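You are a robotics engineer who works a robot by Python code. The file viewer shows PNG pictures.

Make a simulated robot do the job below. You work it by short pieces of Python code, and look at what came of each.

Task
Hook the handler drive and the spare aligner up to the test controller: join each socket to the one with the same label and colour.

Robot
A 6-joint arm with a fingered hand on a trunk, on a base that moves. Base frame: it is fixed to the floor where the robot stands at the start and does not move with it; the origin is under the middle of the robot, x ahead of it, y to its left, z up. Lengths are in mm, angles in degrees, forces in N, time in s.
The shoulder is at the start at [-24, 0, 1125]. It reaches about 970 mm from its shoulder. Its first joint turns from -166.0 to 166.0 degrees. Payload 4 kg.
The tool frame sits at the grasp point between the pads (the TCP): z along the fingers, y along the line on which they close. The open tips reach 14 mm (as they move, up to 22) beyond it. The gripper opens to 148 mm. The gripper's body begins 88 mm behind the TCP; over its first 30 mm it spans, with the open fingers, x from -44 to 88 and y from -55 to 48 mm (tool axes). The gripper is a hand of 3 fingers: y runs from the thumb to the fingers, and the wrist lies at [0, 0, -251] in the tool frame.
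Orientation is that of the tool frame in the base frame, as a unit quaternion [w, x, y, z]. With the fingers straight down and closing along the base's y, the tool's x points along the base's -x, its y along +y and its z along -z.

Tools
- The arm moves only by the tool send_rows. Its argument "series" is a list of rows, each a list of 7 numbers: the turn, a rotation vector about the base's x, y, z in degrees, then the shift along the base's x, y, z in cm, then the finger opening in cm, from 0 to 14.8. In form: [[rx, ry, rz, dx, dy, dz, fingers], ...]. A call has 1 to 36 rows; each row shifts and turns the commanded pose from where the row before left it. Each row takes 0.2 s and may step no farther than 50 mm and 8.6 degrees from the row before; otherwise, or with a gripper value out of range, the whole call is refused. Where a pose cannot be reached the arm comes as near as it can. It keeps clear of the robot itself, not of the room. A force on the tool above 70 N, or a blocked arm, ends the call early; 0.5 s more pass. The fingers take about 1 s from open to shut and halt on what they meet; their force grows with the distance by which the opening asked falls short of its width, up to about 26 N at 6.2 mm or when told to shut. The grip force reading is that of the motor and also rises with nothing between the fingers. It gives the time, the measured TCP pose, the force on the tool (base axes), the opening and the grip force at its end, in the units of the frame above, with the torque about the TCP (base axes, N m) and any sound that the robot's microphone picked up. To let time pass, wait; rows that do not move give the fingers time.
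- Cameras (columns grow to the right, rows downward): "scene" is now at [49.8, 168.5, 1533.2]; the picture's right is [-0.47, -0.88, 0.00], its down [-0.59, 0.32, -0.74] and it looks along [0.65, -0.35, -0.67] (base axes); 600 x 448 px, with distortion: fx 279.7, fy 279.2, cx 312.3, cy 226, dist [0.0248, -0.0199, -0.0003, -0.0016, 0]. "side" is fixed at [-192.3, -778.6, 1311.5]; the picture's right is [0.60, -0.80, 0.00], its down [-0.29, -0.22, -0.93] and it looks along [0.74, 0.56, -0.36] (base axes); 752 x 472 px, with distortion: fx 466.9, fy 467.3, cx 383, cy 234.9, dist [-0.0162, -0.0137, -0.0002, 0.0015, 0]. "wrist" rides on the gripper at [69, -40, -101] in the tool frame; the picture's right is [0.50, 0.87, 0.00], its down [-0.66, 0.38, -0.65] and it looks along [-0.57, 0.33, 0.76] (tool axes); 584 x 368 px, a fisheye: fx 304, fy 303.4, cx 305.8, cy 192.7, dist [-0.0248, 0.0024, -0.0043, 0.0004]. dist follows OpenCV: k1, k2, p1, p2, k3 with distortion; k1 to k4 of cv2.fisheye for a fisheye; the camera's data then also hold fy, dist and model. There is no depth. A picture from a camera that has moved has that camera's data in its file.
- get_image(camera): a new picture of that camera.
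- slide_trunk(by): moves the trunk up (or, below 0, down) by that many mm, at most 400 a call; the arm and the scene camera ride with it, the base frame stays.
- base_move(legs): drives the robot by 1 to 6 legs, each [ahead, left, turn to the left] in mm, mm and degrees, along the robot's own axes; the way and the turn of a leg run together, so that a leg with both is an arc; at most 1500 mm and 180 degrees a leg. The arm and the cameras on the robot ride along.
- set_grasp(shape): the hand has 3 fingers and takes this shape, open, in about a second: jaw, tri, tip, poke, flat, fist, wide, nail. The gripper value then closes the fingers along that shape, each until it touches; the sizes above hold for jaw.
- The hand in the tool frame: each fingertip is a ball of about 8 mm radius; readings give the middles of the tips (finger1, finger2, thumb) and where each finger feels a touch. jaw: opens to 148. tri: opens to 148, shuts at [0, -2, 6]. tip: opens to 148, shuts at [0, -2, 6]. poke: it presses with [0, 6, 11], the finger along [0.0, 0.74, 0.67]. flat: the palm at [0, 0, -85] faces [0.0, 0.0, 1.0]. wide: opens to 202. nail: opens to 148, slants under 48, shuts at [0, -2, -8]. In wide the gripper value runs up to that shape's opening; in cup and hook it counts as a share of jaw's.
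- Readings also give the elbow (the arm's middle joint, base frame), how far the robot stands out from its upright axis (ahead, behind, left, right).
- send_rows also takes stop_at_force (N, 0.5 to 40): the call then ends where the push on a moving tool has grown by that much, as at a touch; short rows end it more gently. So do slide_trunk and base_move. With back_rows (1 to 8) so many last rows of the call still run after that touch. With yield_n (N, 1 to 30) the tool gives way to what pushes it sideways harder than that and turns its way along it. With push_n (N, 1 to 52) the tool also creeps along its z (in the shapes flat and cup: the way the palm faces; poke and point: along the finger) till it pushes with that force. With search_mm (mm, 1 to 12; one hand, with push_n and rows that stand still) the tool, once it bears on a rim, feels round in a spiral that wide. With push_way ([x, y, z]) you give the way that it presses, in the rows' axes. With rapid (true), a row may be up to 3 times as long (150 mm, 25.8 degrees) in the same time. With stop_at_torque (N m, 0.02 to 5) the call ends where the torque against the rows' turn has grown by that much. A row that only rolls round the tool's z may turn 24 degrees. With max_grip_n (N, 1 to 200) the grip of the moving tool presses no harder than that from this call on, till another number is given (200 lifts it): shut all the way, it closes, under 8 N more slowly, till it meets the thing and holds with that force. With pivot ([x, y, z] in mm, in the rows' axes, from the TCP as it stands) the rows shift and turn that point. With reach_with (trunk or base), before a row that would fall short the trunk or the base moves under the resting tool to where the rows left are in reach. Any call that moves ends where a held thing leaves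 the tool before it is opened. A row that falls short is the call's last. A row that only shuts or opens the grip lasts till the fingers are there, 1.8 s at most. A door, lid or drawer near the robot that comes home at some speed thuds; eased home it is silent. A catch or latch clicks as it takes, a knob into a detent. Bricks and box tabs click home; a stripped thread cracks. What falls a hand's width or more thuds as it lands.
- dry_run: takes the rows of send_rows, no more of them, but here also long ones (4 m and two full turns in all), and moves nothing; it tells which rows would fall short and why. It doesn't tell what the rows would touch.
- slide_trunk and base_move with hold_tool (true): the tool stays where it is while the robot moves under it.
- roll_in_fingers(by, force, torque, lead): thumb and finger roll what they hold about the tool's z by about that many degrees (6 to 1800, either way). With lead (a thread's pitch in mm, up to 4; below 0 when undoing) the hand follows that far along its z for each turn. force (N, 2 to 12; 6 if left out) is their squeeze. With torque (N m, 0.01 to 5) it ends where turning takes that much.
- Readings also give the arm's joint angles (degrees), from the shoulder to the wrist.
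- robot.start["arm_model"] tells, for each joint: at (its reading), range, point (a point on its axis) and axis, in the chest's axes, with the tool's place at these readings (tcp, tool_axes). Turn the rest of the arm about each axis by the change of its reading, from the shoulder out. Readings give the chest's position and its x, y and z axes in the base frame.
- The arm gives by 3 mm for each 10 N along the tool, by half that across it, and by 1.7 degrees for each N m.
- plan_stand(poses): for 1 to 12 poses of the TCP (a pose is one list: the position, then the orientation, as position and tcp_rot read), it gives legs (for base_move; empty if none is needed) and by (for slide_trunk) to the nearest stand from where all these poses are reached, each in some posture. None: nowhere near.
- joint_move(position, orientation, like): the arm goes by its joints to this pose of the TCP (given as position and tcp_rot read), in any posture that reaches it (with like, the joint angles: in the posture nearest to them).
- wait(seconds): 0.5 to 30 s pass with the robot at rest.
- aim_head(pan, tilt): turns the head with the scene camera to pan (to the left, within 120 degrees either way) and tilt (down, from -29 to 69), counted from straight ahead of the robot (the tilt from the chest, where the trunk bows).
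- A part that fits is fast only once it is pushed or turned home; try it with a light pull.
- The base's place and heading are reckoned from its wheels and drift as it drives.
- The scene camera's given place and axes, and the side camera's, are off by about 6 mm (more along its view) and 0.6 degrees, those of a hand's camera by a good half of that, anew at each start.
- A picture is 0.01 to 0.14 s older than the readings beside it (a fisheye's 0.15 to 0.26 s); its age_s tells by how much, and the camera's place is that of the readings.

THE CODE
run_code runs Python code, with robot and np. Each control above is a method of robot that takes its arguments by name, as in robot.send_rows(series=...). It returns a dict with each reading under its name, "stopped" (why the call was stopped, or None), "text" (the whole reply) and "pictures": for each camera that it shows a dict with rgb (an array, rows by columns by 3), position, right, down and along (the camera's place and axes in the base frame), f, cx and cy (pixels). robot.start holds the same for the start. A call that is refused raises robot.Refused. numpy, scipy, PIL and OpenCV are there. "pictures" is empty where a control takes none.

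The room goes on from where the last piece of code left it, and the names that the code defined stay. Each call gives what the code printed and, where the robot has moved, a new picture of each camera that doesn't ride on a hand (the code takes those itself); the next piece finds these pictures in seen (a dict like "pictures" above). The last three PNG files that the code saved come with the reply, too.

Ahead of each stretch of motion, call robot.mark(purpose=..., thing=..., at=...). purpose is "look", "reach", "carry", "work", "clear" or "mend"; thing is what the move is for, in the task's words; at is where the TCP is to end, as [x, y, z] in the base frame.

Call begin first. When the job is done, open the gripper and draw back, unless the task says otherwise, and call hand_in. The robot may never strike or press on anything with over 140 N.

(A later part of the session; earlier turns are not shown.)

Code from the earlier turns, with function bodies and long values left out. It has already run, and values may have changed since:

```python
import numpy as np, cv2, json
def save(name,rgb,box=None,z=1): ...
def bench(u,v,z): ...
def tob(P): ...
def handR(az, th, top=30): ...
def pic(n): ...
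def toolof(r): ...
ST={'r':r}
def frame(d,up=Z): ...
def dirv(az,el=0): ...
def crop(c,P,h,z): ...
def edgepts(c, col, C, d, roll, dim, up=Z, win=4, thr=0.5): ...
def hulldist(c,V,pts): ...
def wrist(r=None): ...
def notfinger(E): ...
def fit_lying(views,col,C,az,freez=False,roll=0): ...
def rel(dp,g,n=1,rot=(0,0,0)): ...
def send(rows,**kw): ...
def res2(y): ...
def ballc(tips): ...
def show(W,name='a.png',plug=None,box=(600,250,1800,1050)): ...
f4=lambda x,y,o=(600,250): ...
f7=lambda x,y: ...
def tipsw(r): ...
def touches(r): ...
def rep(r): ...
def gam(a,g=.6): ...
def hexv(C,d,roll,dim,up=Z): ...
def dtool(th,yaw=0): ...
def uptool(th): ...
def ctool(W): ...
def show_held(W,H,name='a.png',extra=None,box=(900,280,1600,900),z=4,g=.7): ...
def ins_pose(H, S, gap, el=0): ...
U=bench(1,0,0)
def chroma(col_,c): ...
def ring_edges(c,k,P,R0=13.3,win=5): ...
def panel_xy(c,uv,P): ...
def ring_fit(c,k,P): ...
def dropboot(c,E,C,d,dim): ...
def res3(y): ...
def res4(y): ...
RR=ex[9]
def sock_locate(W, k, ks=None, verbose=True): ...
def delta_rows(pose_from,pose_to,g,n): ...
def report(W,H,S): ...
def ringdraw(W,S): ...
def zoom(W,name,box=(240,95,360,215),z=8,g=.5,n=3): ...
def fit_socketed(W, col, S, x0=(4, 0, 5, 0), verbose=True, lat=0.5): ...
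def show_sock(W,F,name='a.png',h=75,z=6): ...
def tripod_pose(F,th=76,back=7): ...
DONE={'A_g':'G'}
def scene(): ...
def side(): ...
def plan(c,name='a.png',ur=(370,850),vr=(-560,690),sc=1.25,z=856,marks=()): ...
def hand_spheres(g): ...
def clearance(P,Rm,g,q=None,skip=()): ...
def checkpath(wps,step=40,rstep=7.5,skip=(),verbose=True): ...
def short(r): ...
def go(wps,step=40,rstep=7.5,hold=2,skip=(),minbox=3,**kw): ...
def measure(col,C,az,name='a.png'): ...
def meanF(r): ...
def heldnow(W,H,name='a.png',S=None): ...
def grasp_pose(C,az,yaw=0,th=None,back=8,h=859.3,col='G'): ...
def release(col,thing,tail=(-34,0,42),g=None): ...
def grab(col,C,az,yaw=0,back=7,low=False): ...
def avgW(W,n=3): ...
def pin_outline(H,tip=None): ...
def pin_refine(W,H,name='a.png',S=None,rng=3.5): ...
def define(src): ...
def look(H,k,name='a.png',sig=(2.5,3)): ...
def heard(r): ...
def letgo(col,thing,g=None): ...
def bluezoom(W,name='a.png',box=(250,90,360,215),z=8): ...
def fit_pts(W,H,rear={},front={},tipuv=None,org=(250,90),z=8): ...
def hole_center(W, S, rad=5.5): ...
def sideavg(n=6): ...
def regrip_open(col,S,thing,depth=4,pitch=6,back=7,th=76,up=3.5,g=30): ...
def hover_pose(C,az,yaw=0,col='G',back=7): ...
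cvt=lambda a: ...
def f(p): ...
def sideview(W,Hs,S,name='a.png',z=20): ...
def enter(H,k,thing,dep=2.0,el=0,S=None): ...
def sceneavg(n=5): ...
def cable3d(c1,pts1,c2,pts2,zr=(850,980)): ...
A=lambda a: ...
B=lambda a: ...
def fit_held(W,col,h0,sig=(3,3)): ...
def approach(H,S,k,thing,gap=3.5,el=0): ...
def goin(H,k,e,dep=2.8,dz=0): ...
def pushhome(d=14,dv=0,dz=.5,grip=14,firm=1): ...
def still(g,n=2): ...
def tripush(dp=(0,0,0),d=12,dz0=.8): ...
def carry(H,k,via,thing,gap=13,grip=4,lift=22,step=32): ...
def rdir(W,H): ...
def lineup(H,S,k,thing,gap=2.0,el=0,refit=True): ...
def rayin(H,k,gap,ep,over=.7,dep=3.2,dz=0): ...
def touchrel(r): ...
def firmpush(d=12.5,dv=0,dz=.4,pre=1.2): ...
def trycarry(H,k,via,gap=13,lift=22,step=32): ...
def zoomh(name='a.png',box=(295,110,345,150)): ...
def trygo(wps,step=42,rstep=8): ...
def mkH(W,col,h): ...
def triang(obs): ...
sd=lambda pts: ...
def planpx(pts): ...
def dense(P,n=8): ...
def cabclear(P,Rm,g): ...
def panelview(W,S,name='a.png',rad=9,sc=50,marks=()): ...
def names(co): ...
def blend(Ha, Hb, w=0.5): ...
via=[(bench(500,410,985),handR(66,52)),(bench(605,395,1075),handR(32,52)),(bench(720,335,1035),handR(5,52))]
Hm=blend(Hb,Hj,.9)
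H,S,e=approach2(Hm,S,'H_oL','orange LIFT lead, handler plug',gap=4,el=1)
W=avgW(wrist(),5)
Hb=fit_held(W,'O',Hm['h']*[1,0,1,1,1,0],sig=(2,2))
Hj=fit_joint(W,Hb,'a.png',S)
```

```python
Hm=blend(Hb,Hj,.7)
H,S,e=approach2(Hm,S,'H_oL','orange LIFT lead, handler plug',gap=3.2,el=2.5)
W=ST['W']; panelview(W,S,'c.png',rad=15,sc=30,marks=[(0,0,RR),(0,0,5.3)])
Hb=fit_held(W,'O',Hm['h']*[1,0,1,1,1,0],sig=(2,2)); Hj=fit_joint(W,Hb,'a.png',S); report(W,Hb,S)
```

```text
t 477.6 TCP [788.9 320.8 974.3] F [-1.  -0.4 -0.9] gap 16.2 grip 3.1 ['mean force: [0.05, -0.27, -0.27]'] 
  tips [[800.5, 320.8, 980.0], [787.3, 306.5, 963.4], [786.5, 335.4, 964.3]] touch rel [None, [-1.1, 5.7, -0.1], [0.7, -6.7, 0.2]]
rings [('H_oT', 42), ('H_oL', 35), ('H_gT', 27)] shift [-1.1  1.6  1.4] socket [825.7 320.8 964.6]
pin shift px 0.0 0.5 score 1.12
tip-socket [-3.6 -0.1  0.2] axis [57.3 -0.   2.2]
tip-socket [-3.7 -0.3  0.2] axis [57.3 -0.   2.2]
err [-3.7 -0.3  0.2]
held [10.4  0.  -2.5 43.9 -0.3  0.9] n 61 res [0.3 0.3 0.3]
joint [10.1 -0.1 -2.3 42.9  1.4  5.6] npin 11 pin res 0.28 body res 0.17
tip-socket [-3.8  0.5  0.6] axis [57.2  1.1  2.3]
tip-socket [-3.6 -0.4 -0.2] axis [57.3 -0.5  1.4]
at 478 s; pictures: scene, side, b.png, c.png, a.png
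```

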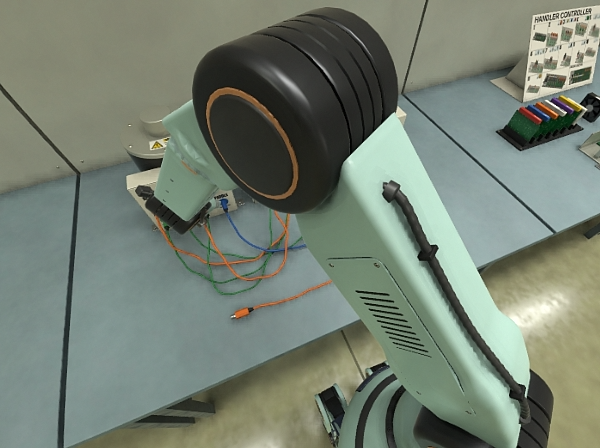

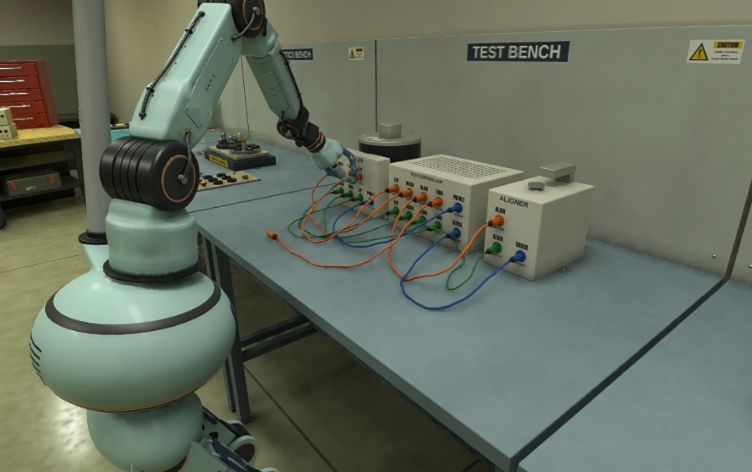

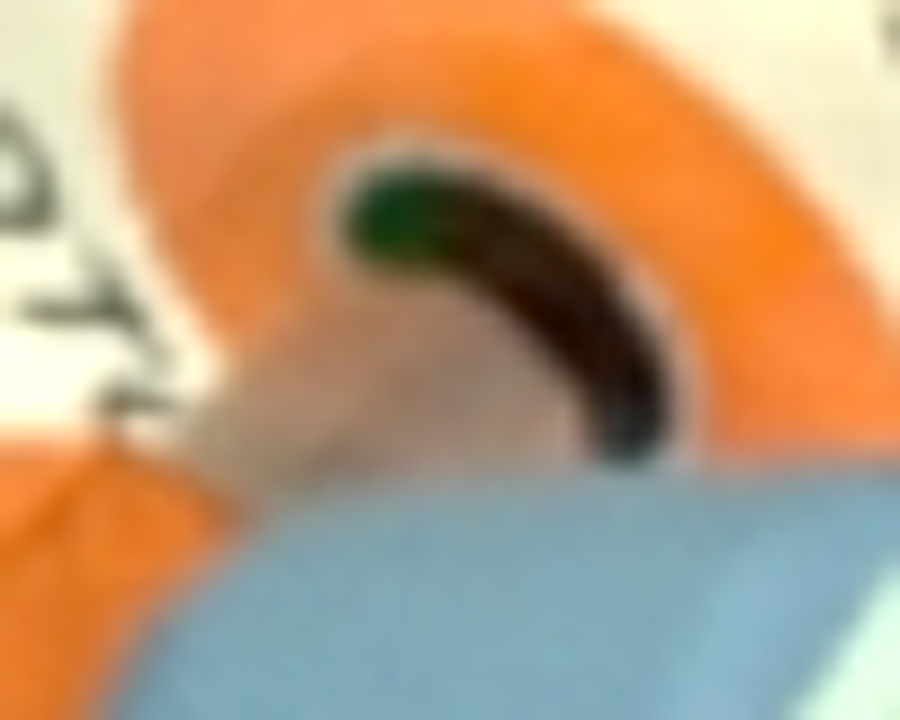

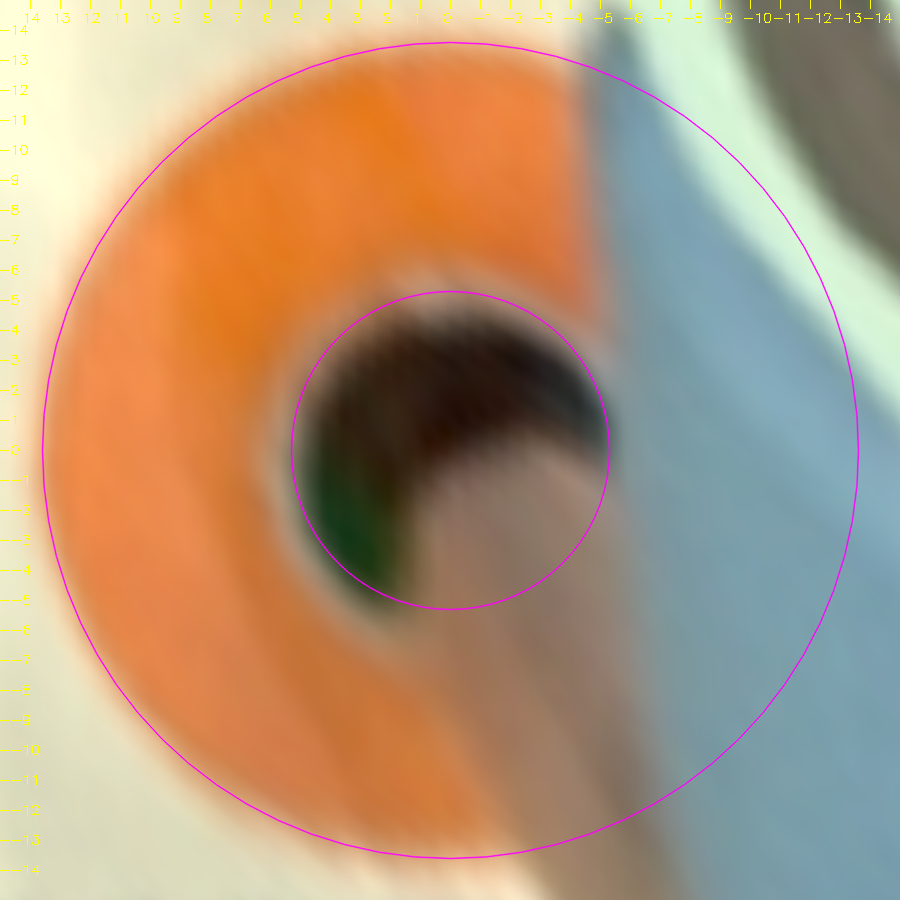

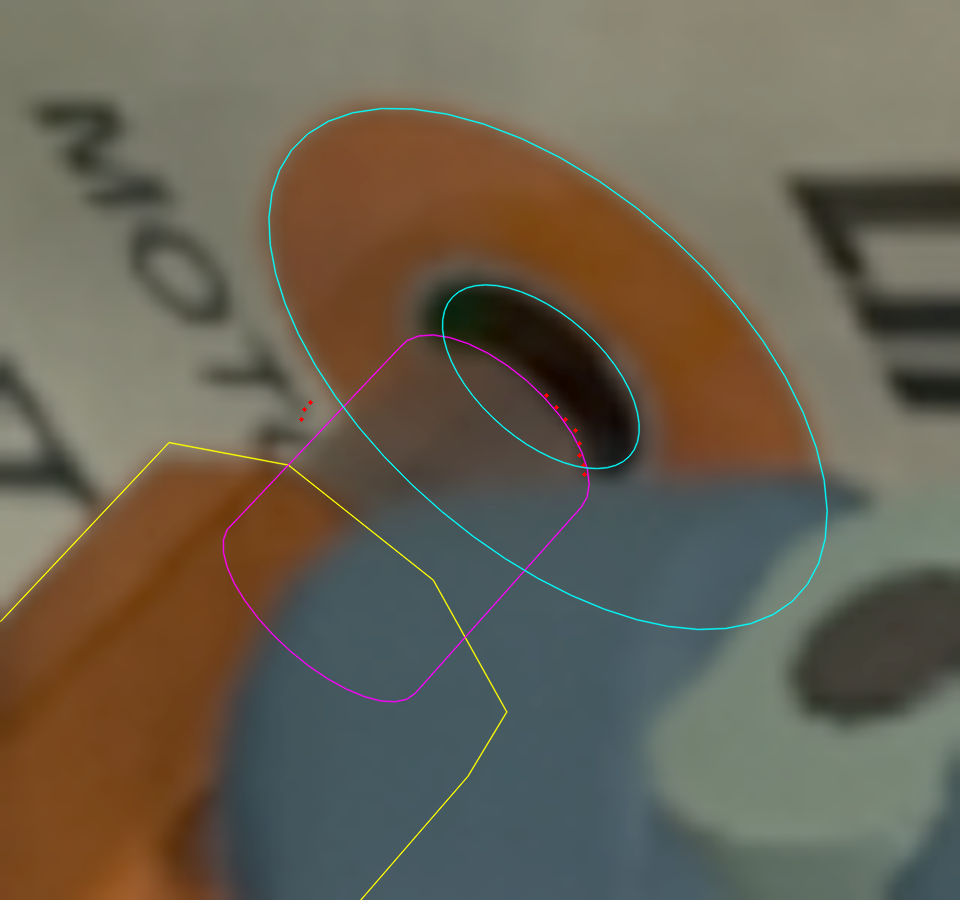

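```python
e=np.array([-3.7,-0.25,0.6])
S=slidein2(Hm,'H_oL',e,pre=1.1,over=.9,dep=3.7)
panelview(ST['W'],S,'c.png',rad=15,sc=30,marks=[(0,0,RR),(0,0,5.3)])
```

```text
t 479.4 TCP [795.2 319.6 975.5] F [-3.9  1.   0.1] gap 17.1 grip 6.8 ['mean force: [-3.31, 1.14, 0.37]'] 
  tips [[806.2, 320.1, 980.4], [794.0, 304.4, 965.7], [793.5, 334.2, 966.0]] touch rel [[4.2, -1.4, -7.0], [-0.1, 7.5, 0.5], [0.2, -6.0, -1.1]]
F [-3.5  0.3  0.4] ray [ 1.  -0.9 -1.4]
rings [('H_oT', 45), ('H_oL', 30), ('H_gT', 23)] shift [-0.7  1.4  1.3] socket [826.1 320.4 964.4]
tip-socket [ 3.1 -0.5 -0.2] axis [57.3  0.   2.3]
at 479 s; pictures: scene, side, a.png, b.png, c.png
```

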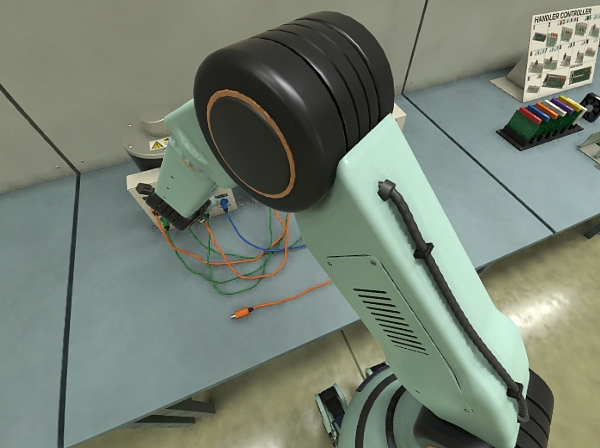

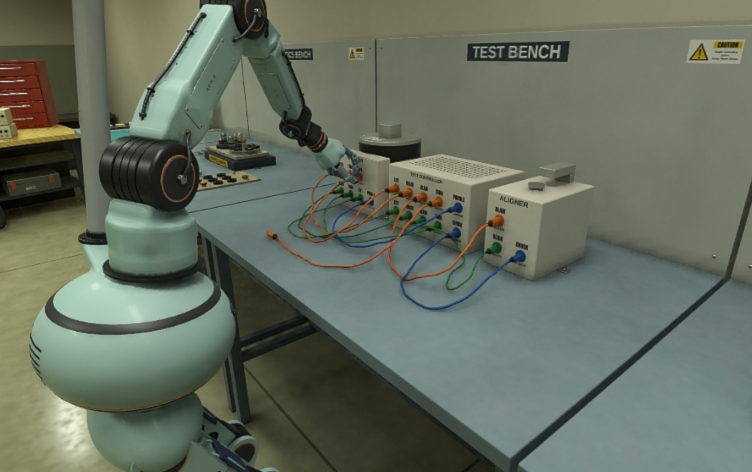

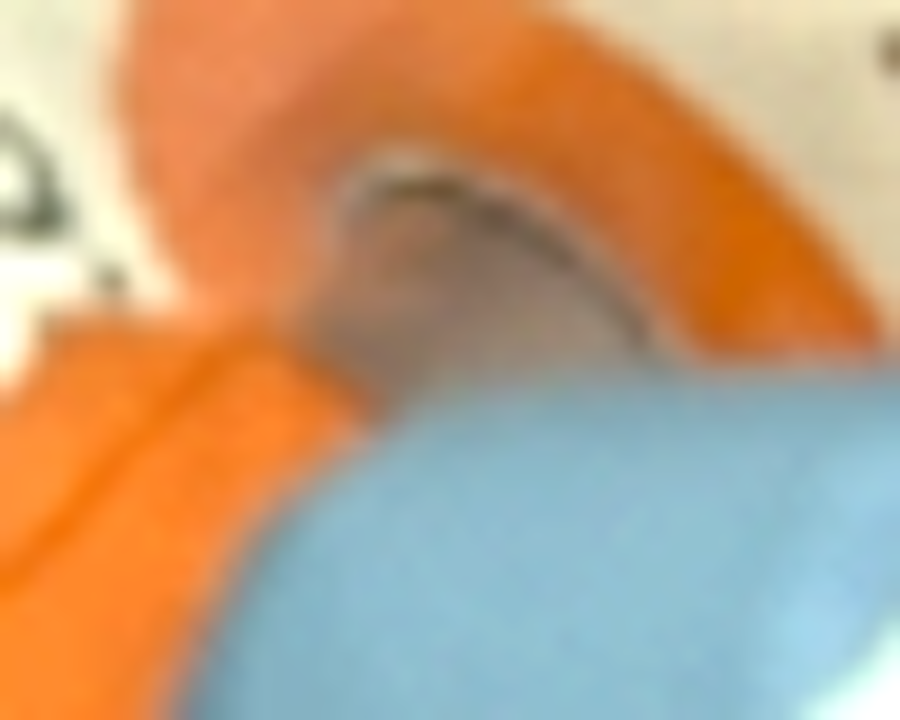

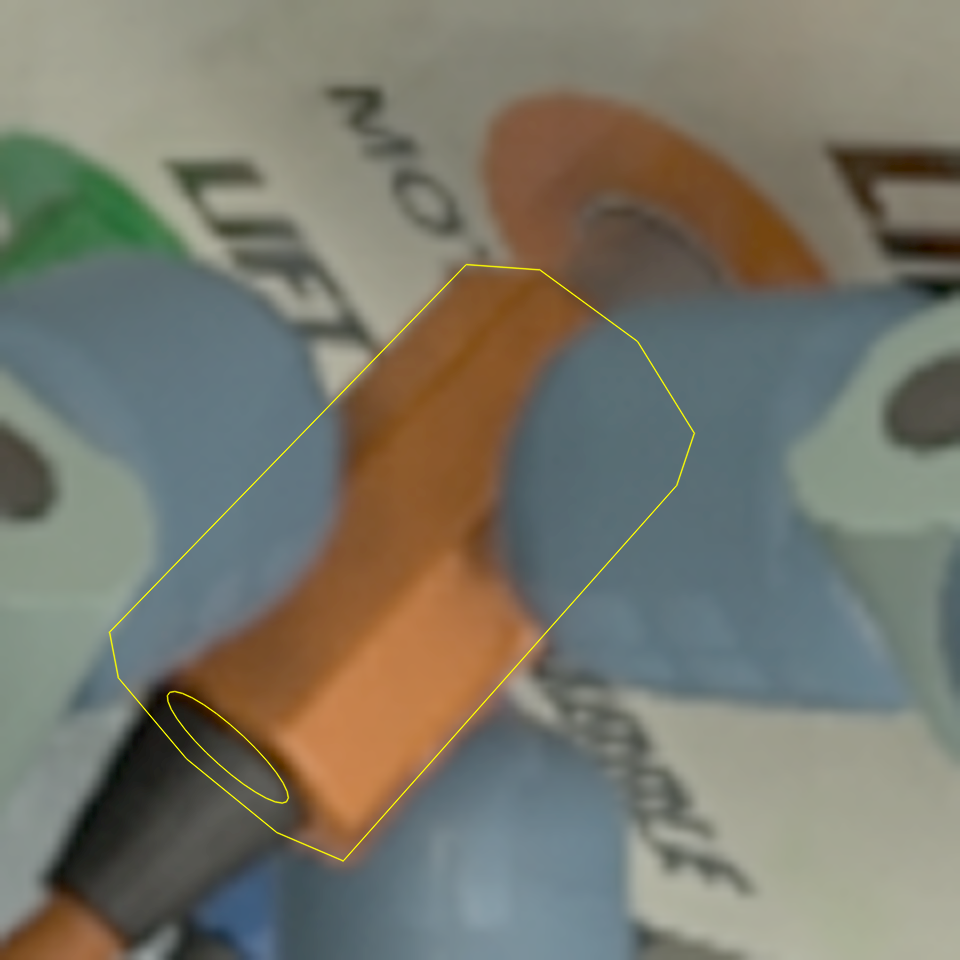

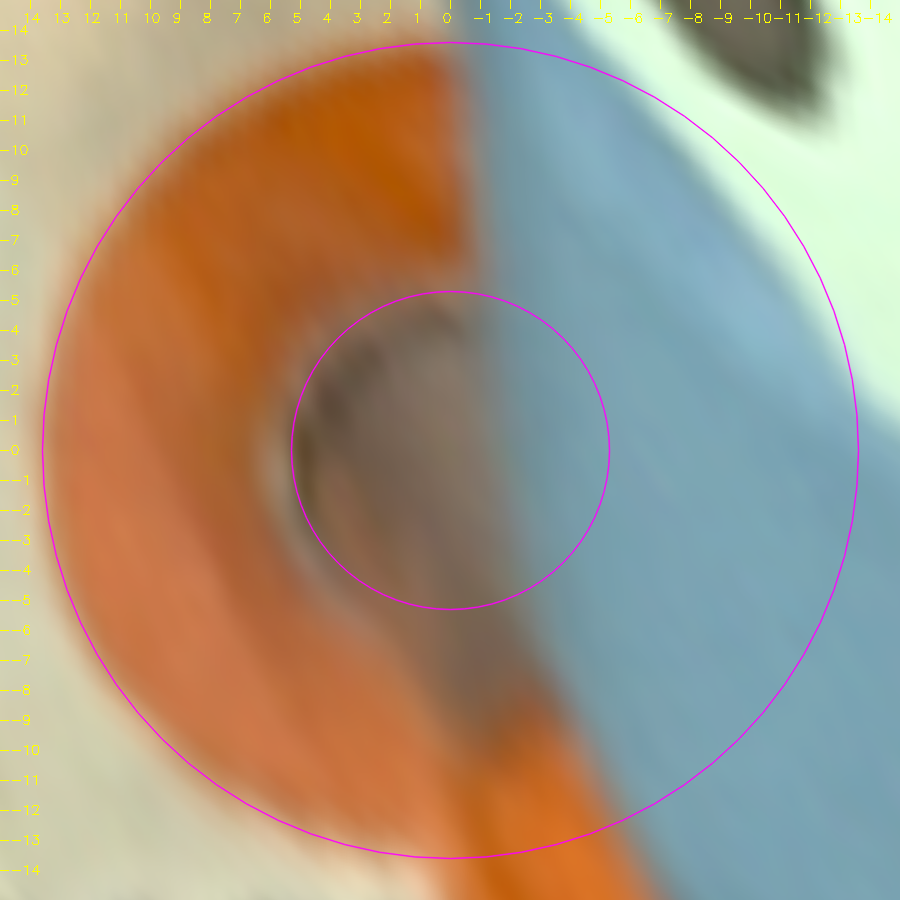

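```python
r=send(rel(bench(2,.2,.2),0,1)+still(0,1)+rel(bench(13.0,0,0),0,7)+still(0,2),max_grip_n=14,stop_at_force=12); rep(r); print(tob(meanF(r)))
W=avgW(wrist()); ST['W']=W; zoom(W,'b.png',(240,90,370,215),7,.6)
```

```text
t 482.2 TCP [805.5 320.6 977.8] F [-8.6 -1.8  2.2] gap 17.2 grip 14.0 ['mean force: [-14.18, 2.02, 5.35]', 'heard: snap'] stopped in row 11: the force on the tool changed by as much as was asked; the commanded pose now lies on the row's line, as far along as the tool got
  tips [[812.0, 321.2, 981.6], [802.6, 308.1, 968.1], [804.0, 334.6, 969.2]] touch rel [[3.7, -0.3, -8.2], [0.8, 3.1, -0.2], [-0.9, -5.7, -0.7]]
[-14.3  -1.4   5.3]
at 482 s; pictures: scene, side, b.png
```

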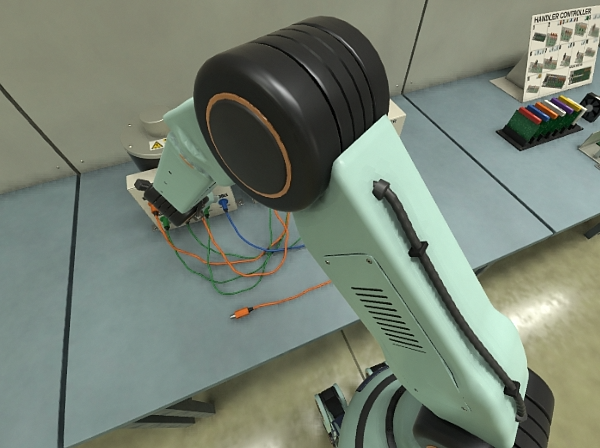

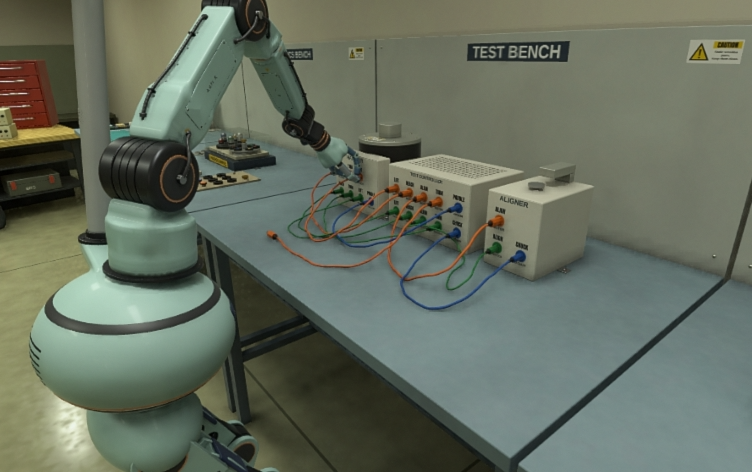

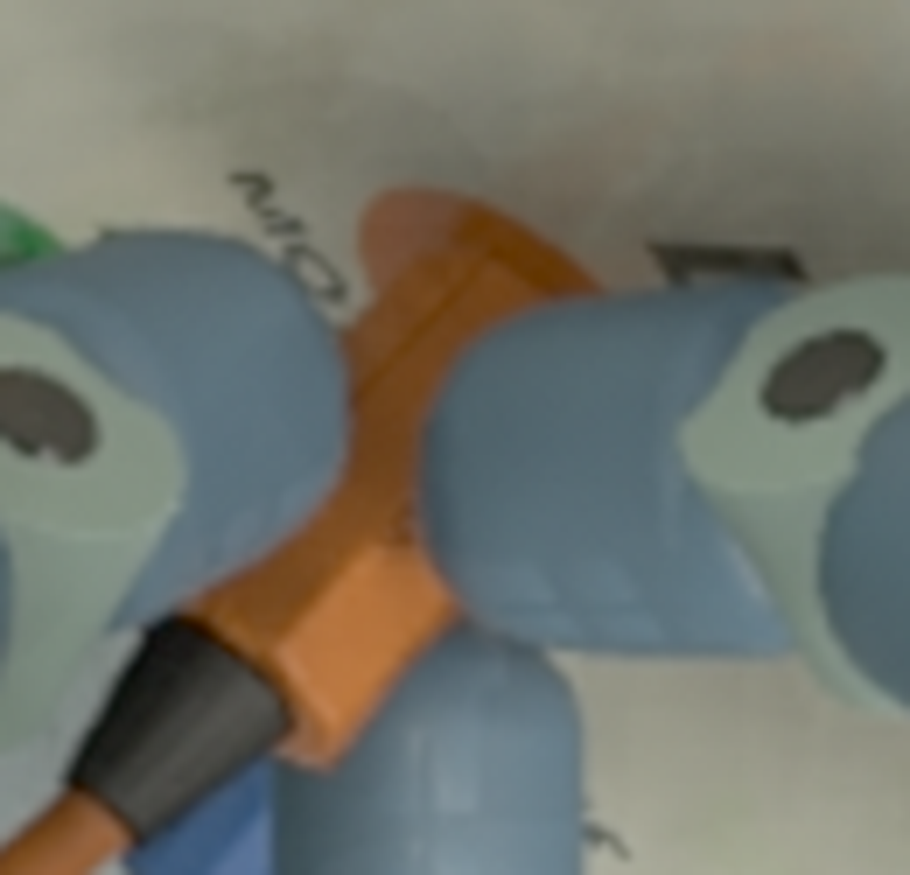

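```python
DONE['H_oL']='O'
p0,R0=toolof(ST['r'])
robot.mark(purpose='clear',thing='orange LIFT lead, handler plug',at=[float(a) for a in p0-U*40])
r=send(rel(bench(-4.8,-.6,1.2),0,1)+rel(-U*4,28,2)+rel(-U*14,28,1)); rep(r)
W=avgW(wrist()); S=fixS(W,sock_locate(W,'H_oL')); overlay(W,'O',S,[(11,0,0),(9,0,0)],'a.png',z=8,h=60)
cn=sceneavg()
p3,res,n=fit_lying([cn],'O',bench(513,303,858.8),90); print(tob(p3[:3]),p3[3].round(1),res.round(2),n)
plan(cn,'b.png',ur=(380,850),vr=(-150,520),sc=1.6,z=853.5)
footprint(cn,'O',p3[:3],p3[3],0,g=32,name='c.png',th=55,back=7.5)
C=p3[:3]; az=p3[3]
```

```text
t 483.4 TCP [784.3 320.  978. ] F [0.5 0.8 0. ] gap 28.1 grip 0.1 [] 
  tips [[799.2, 319.4, 987.5], [780.5, 302.2, 965.1], [780.1, 338.2, 966.8]] touch rel [None, None, None]
rings [('H_oT', 42), ('H_oL', 35), ('H_gT', 25)] shift [-1.5  0.7  1.4] socket [825.3 319.8 964.6]
[513.3 303.  858.8] 88.5 0.25 [29]
at 483 s; pictures: scene, side, a.png, b.png, c.png
```

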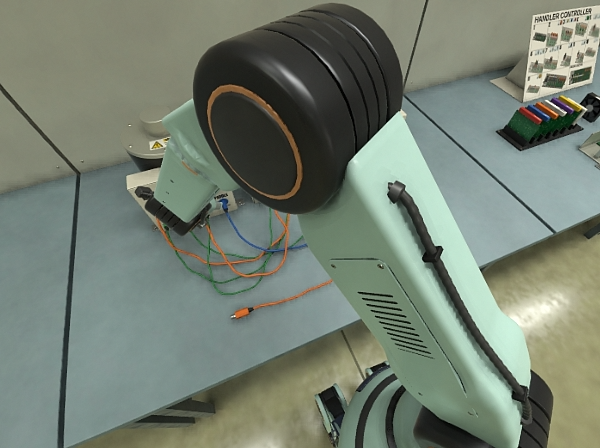

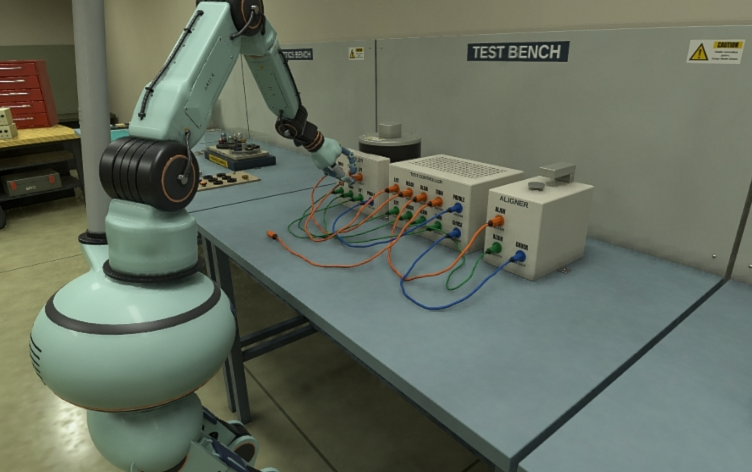

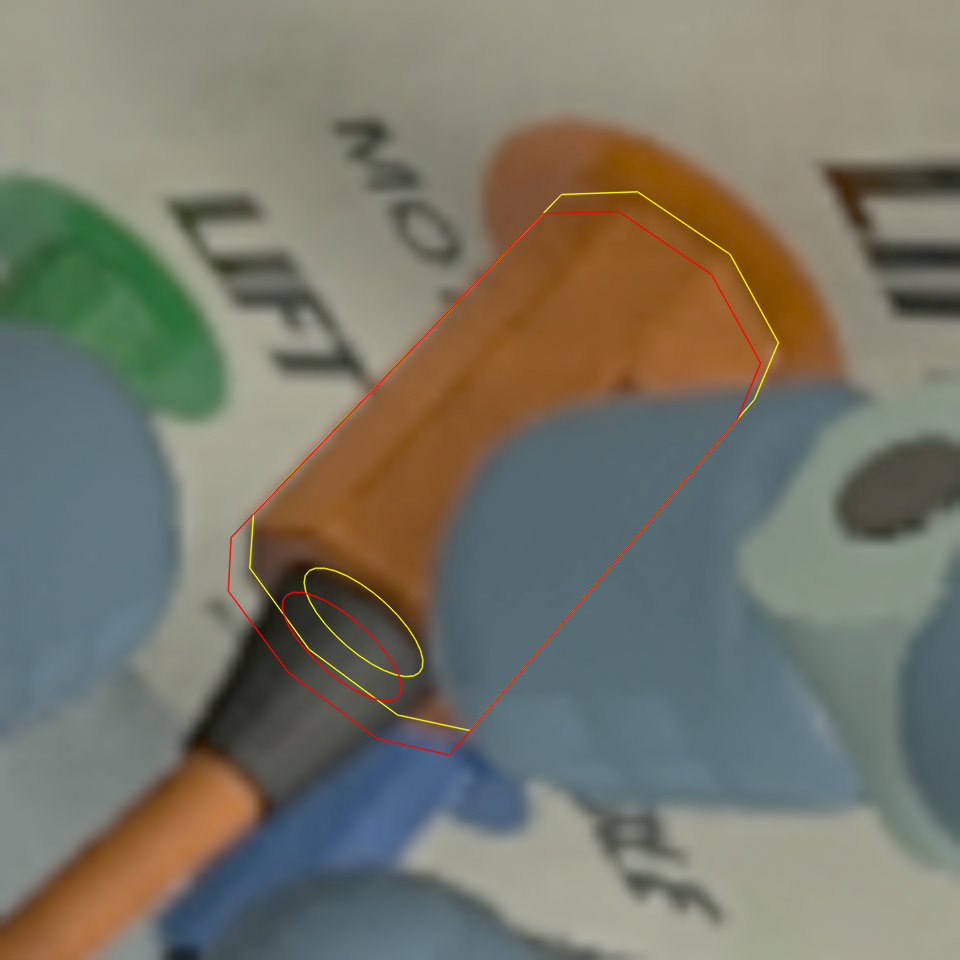

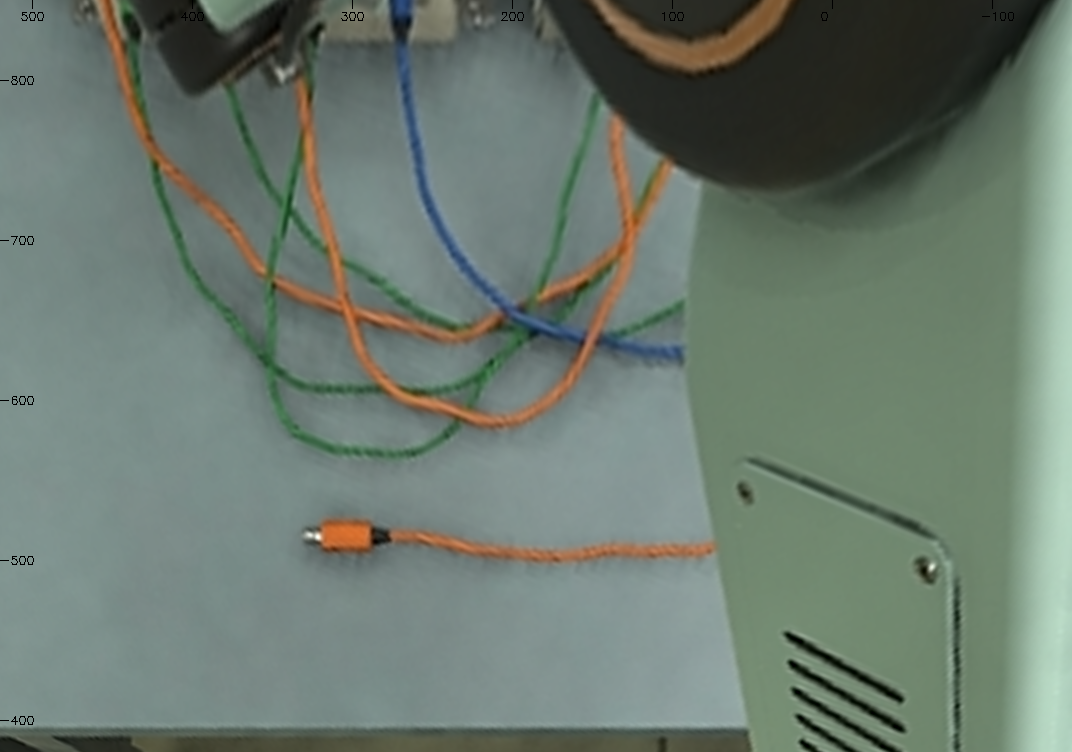

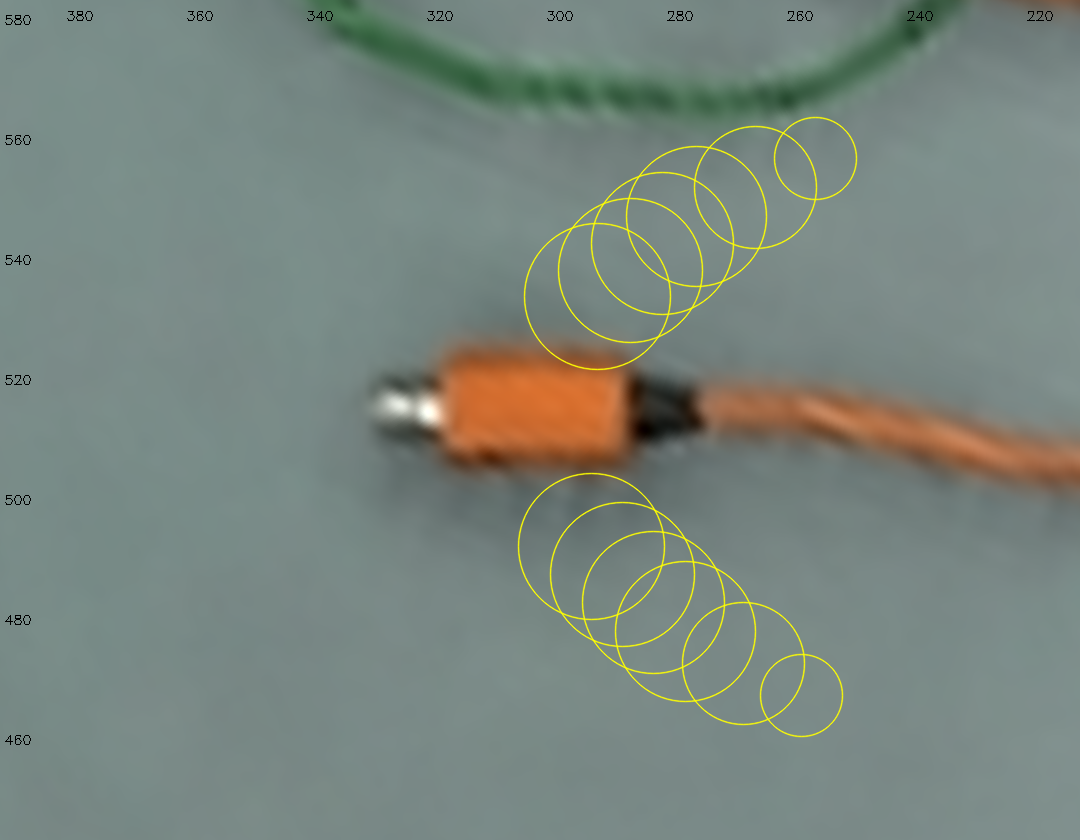

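```python
ph,Rh=hover_pose(C,az,0,'O',back=7.5)
wps=[(bench(750,320,1003),handR(5,48),30),(bench(650,298,1000),handR(46,53),31),(bench(540,265,932),handR(81,55),31),(ph,Rh,31)]
assert trygo(wps)
robot.mark(purpose='reach',thing='orange TURN lead, handler plug',at=[float(a) for a in grasp_pose(C,az,0,col='O',back=7.5)[0]])
r=go(wps,step=42,rstep=8)
C2,az2=measure('O',C,az); az2=(az2+180)%360-180
footprint(ST['W'],'O',C2,az2,0,g=31,name='b.png',back=7.0,th=55)
save('c.png',ST['W']['rgb'],None,2)
```

```text
True every row is in reach
fingertips at the last pose, as now be
13 rows {'box': (32.2, 'row', 0, np.int64(3)), 'table': (14.5, 'row', 12, np.int64(10)), 'plug': (21.3, 'row', 0, np.int64(10), 'H_oL')} J4 -87.0 75.0 J5 -23.0 J6 5.0 79.0 maxstep 24.0
t 486.5 TCP [513.9 277.  886.5] F [0.2 0.  0.1] gap 29.2 grip 0.0 ['mean force: [-0.25, 0.17, -0.45]'] 
plug [511.5 303.7 858.8] 87.6 moved [-1.9  0.6 -0. ] n 104 res 0.47
at 487 s; pictures: scene, side, a.png, b.png, c.png
```

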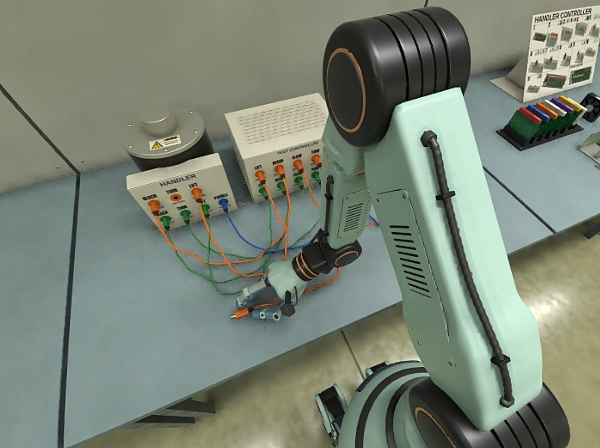

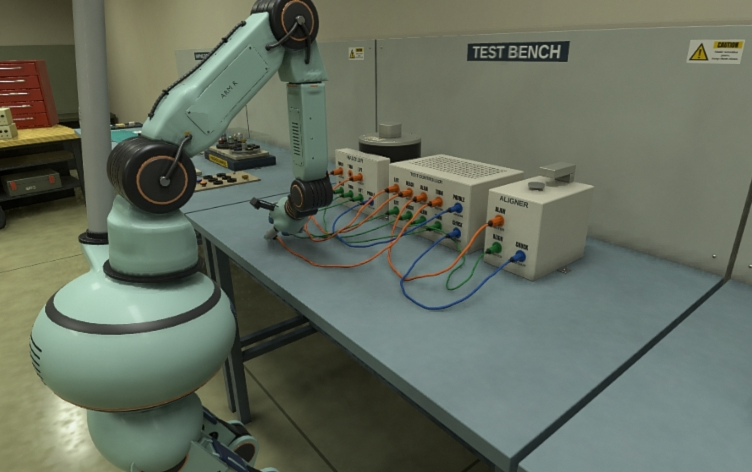

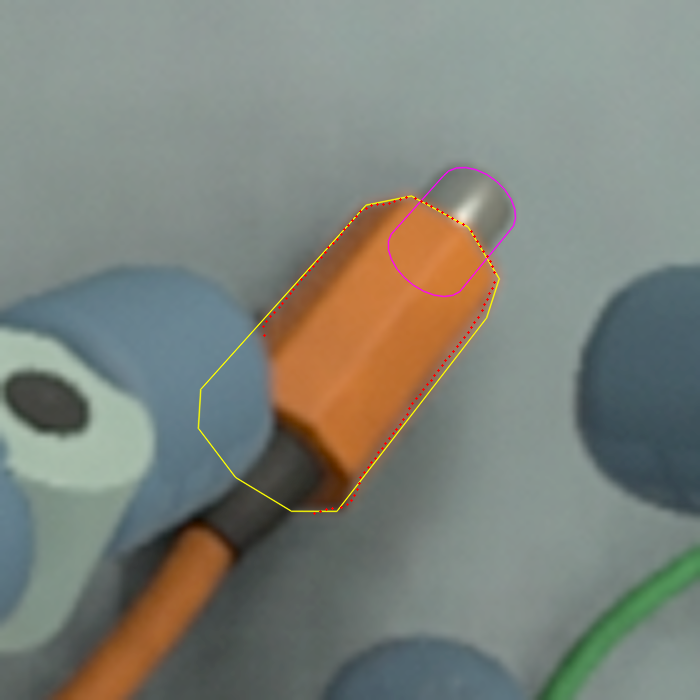

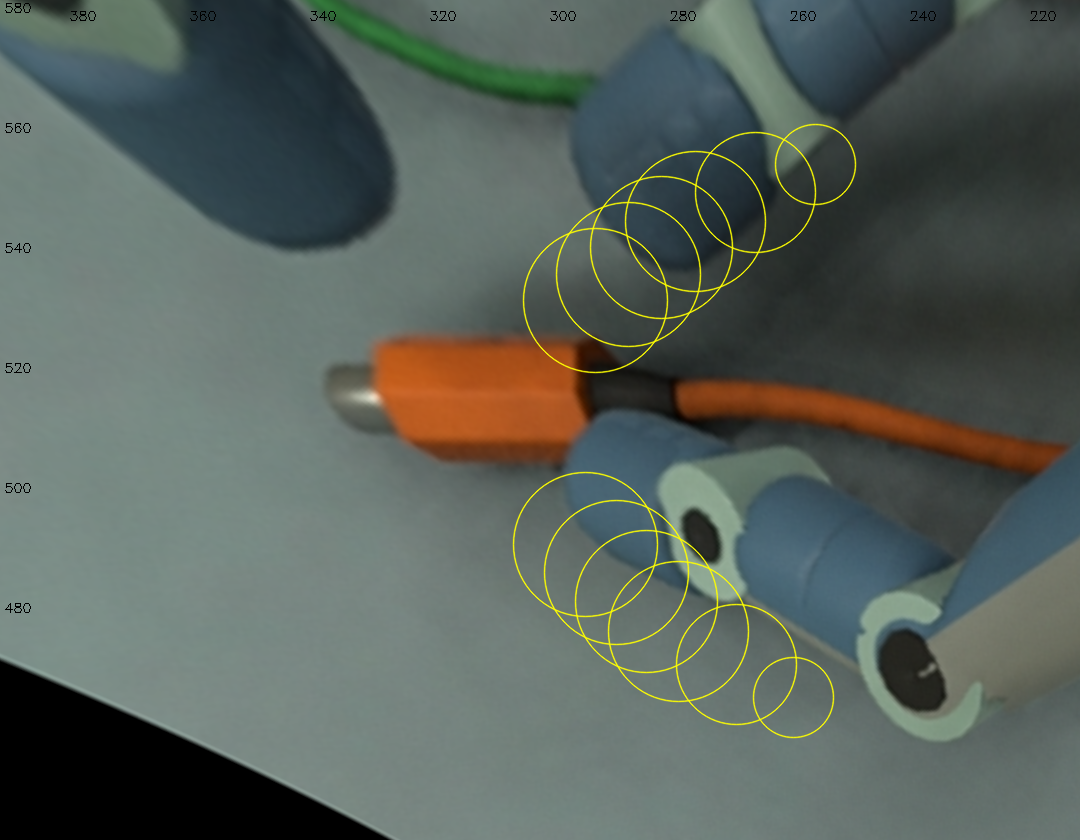

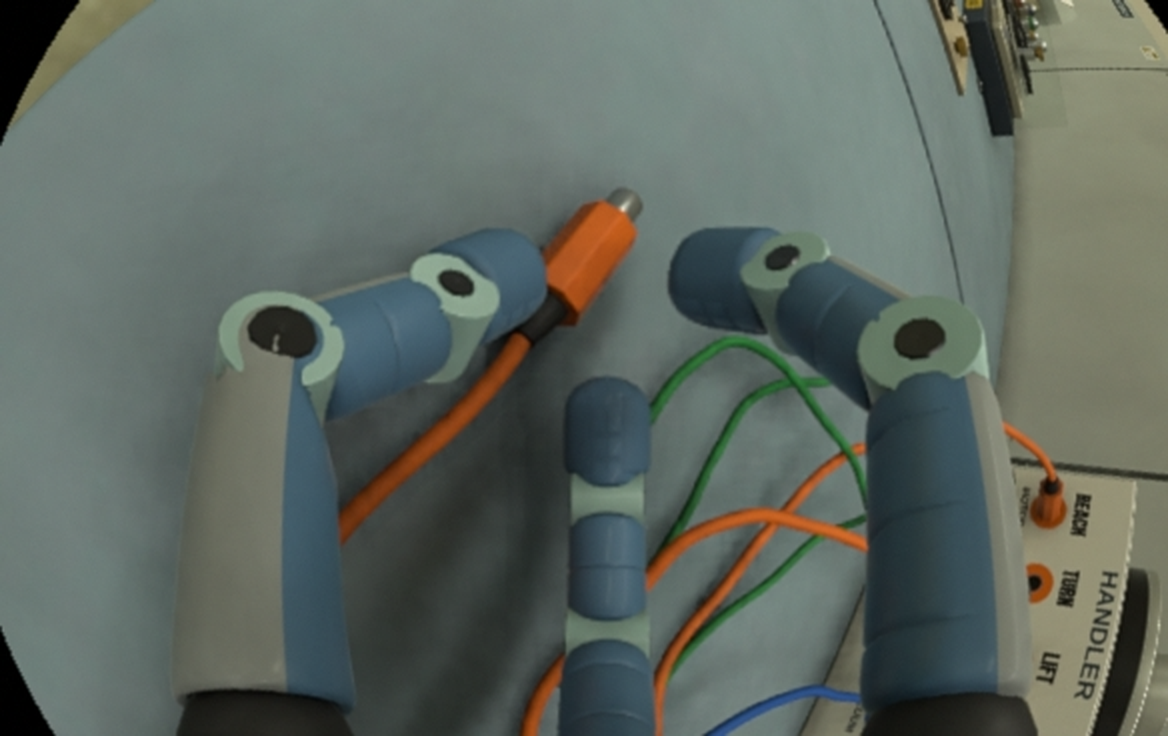

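```python
H=grab2('O',C2+bench(.6,0,0),az2+.8,31,back=7.0,pre=3.8,th=55,grip=4)
via=[(bench(545,335,965),handR(66,54)),(bench(635,372,1045),handR(30,52)),(bench(725,374,1020),handR(5,52))]
print(trycarry(H,'H_oT',via,lift=25,step=33))
```

```text
t 488.0 TCP [509.9 295.9 871.4] F [0.1 1.  1.5] gap 30.3 grip 0.1 ['mean force: [-0.71, 0.64, 2.2]'] 
  tips [[511.1, 314.0, 886.8], [530.4, 294.1, 858.4], [489.2, 293.5, 858.9]] touch rel [None, None, [3.2, 5.7, -10.0]]
rise 2.6 dz -2.2
t 489.6 TCP [510.8 297.  868.9] F [0.7 1.1 0.8] gap 19.7 grip 3.3 ['mean force: [-0.27, 0.61, 1.24]'] 
  tips [[512.0, 306.9, 876.3], [525.7, 296.0, 859.8], [495.9, 296.9, 859.3]] touch rel [None, [-6.8, 0.5, -1.4], [5.3, 1.1, -1.1]]
held [10.4  0.  -2.2 55.7  0.9  6.7] n 76 res [0.6 0.6 0.6]
16 rows {'box': (28.2, 'row', 15, np.int64(0)), 'table': (19.1, 'row', 0, np.int64(20)), 'plug': (20.4, 'row', 15, np.int64(23), 'H_oR')} J4 -83.0 70.0 J5 -23.0 J6 13.0 69.0 maxstep 20.0
True every row is in reach
fingertips at the last pose, as now bent (base frame): [[853.0, 172.0, 984.0], [840.0, 160.0, 968.
True
at 490 s; pictures: scene, side, a.png, c.png
```

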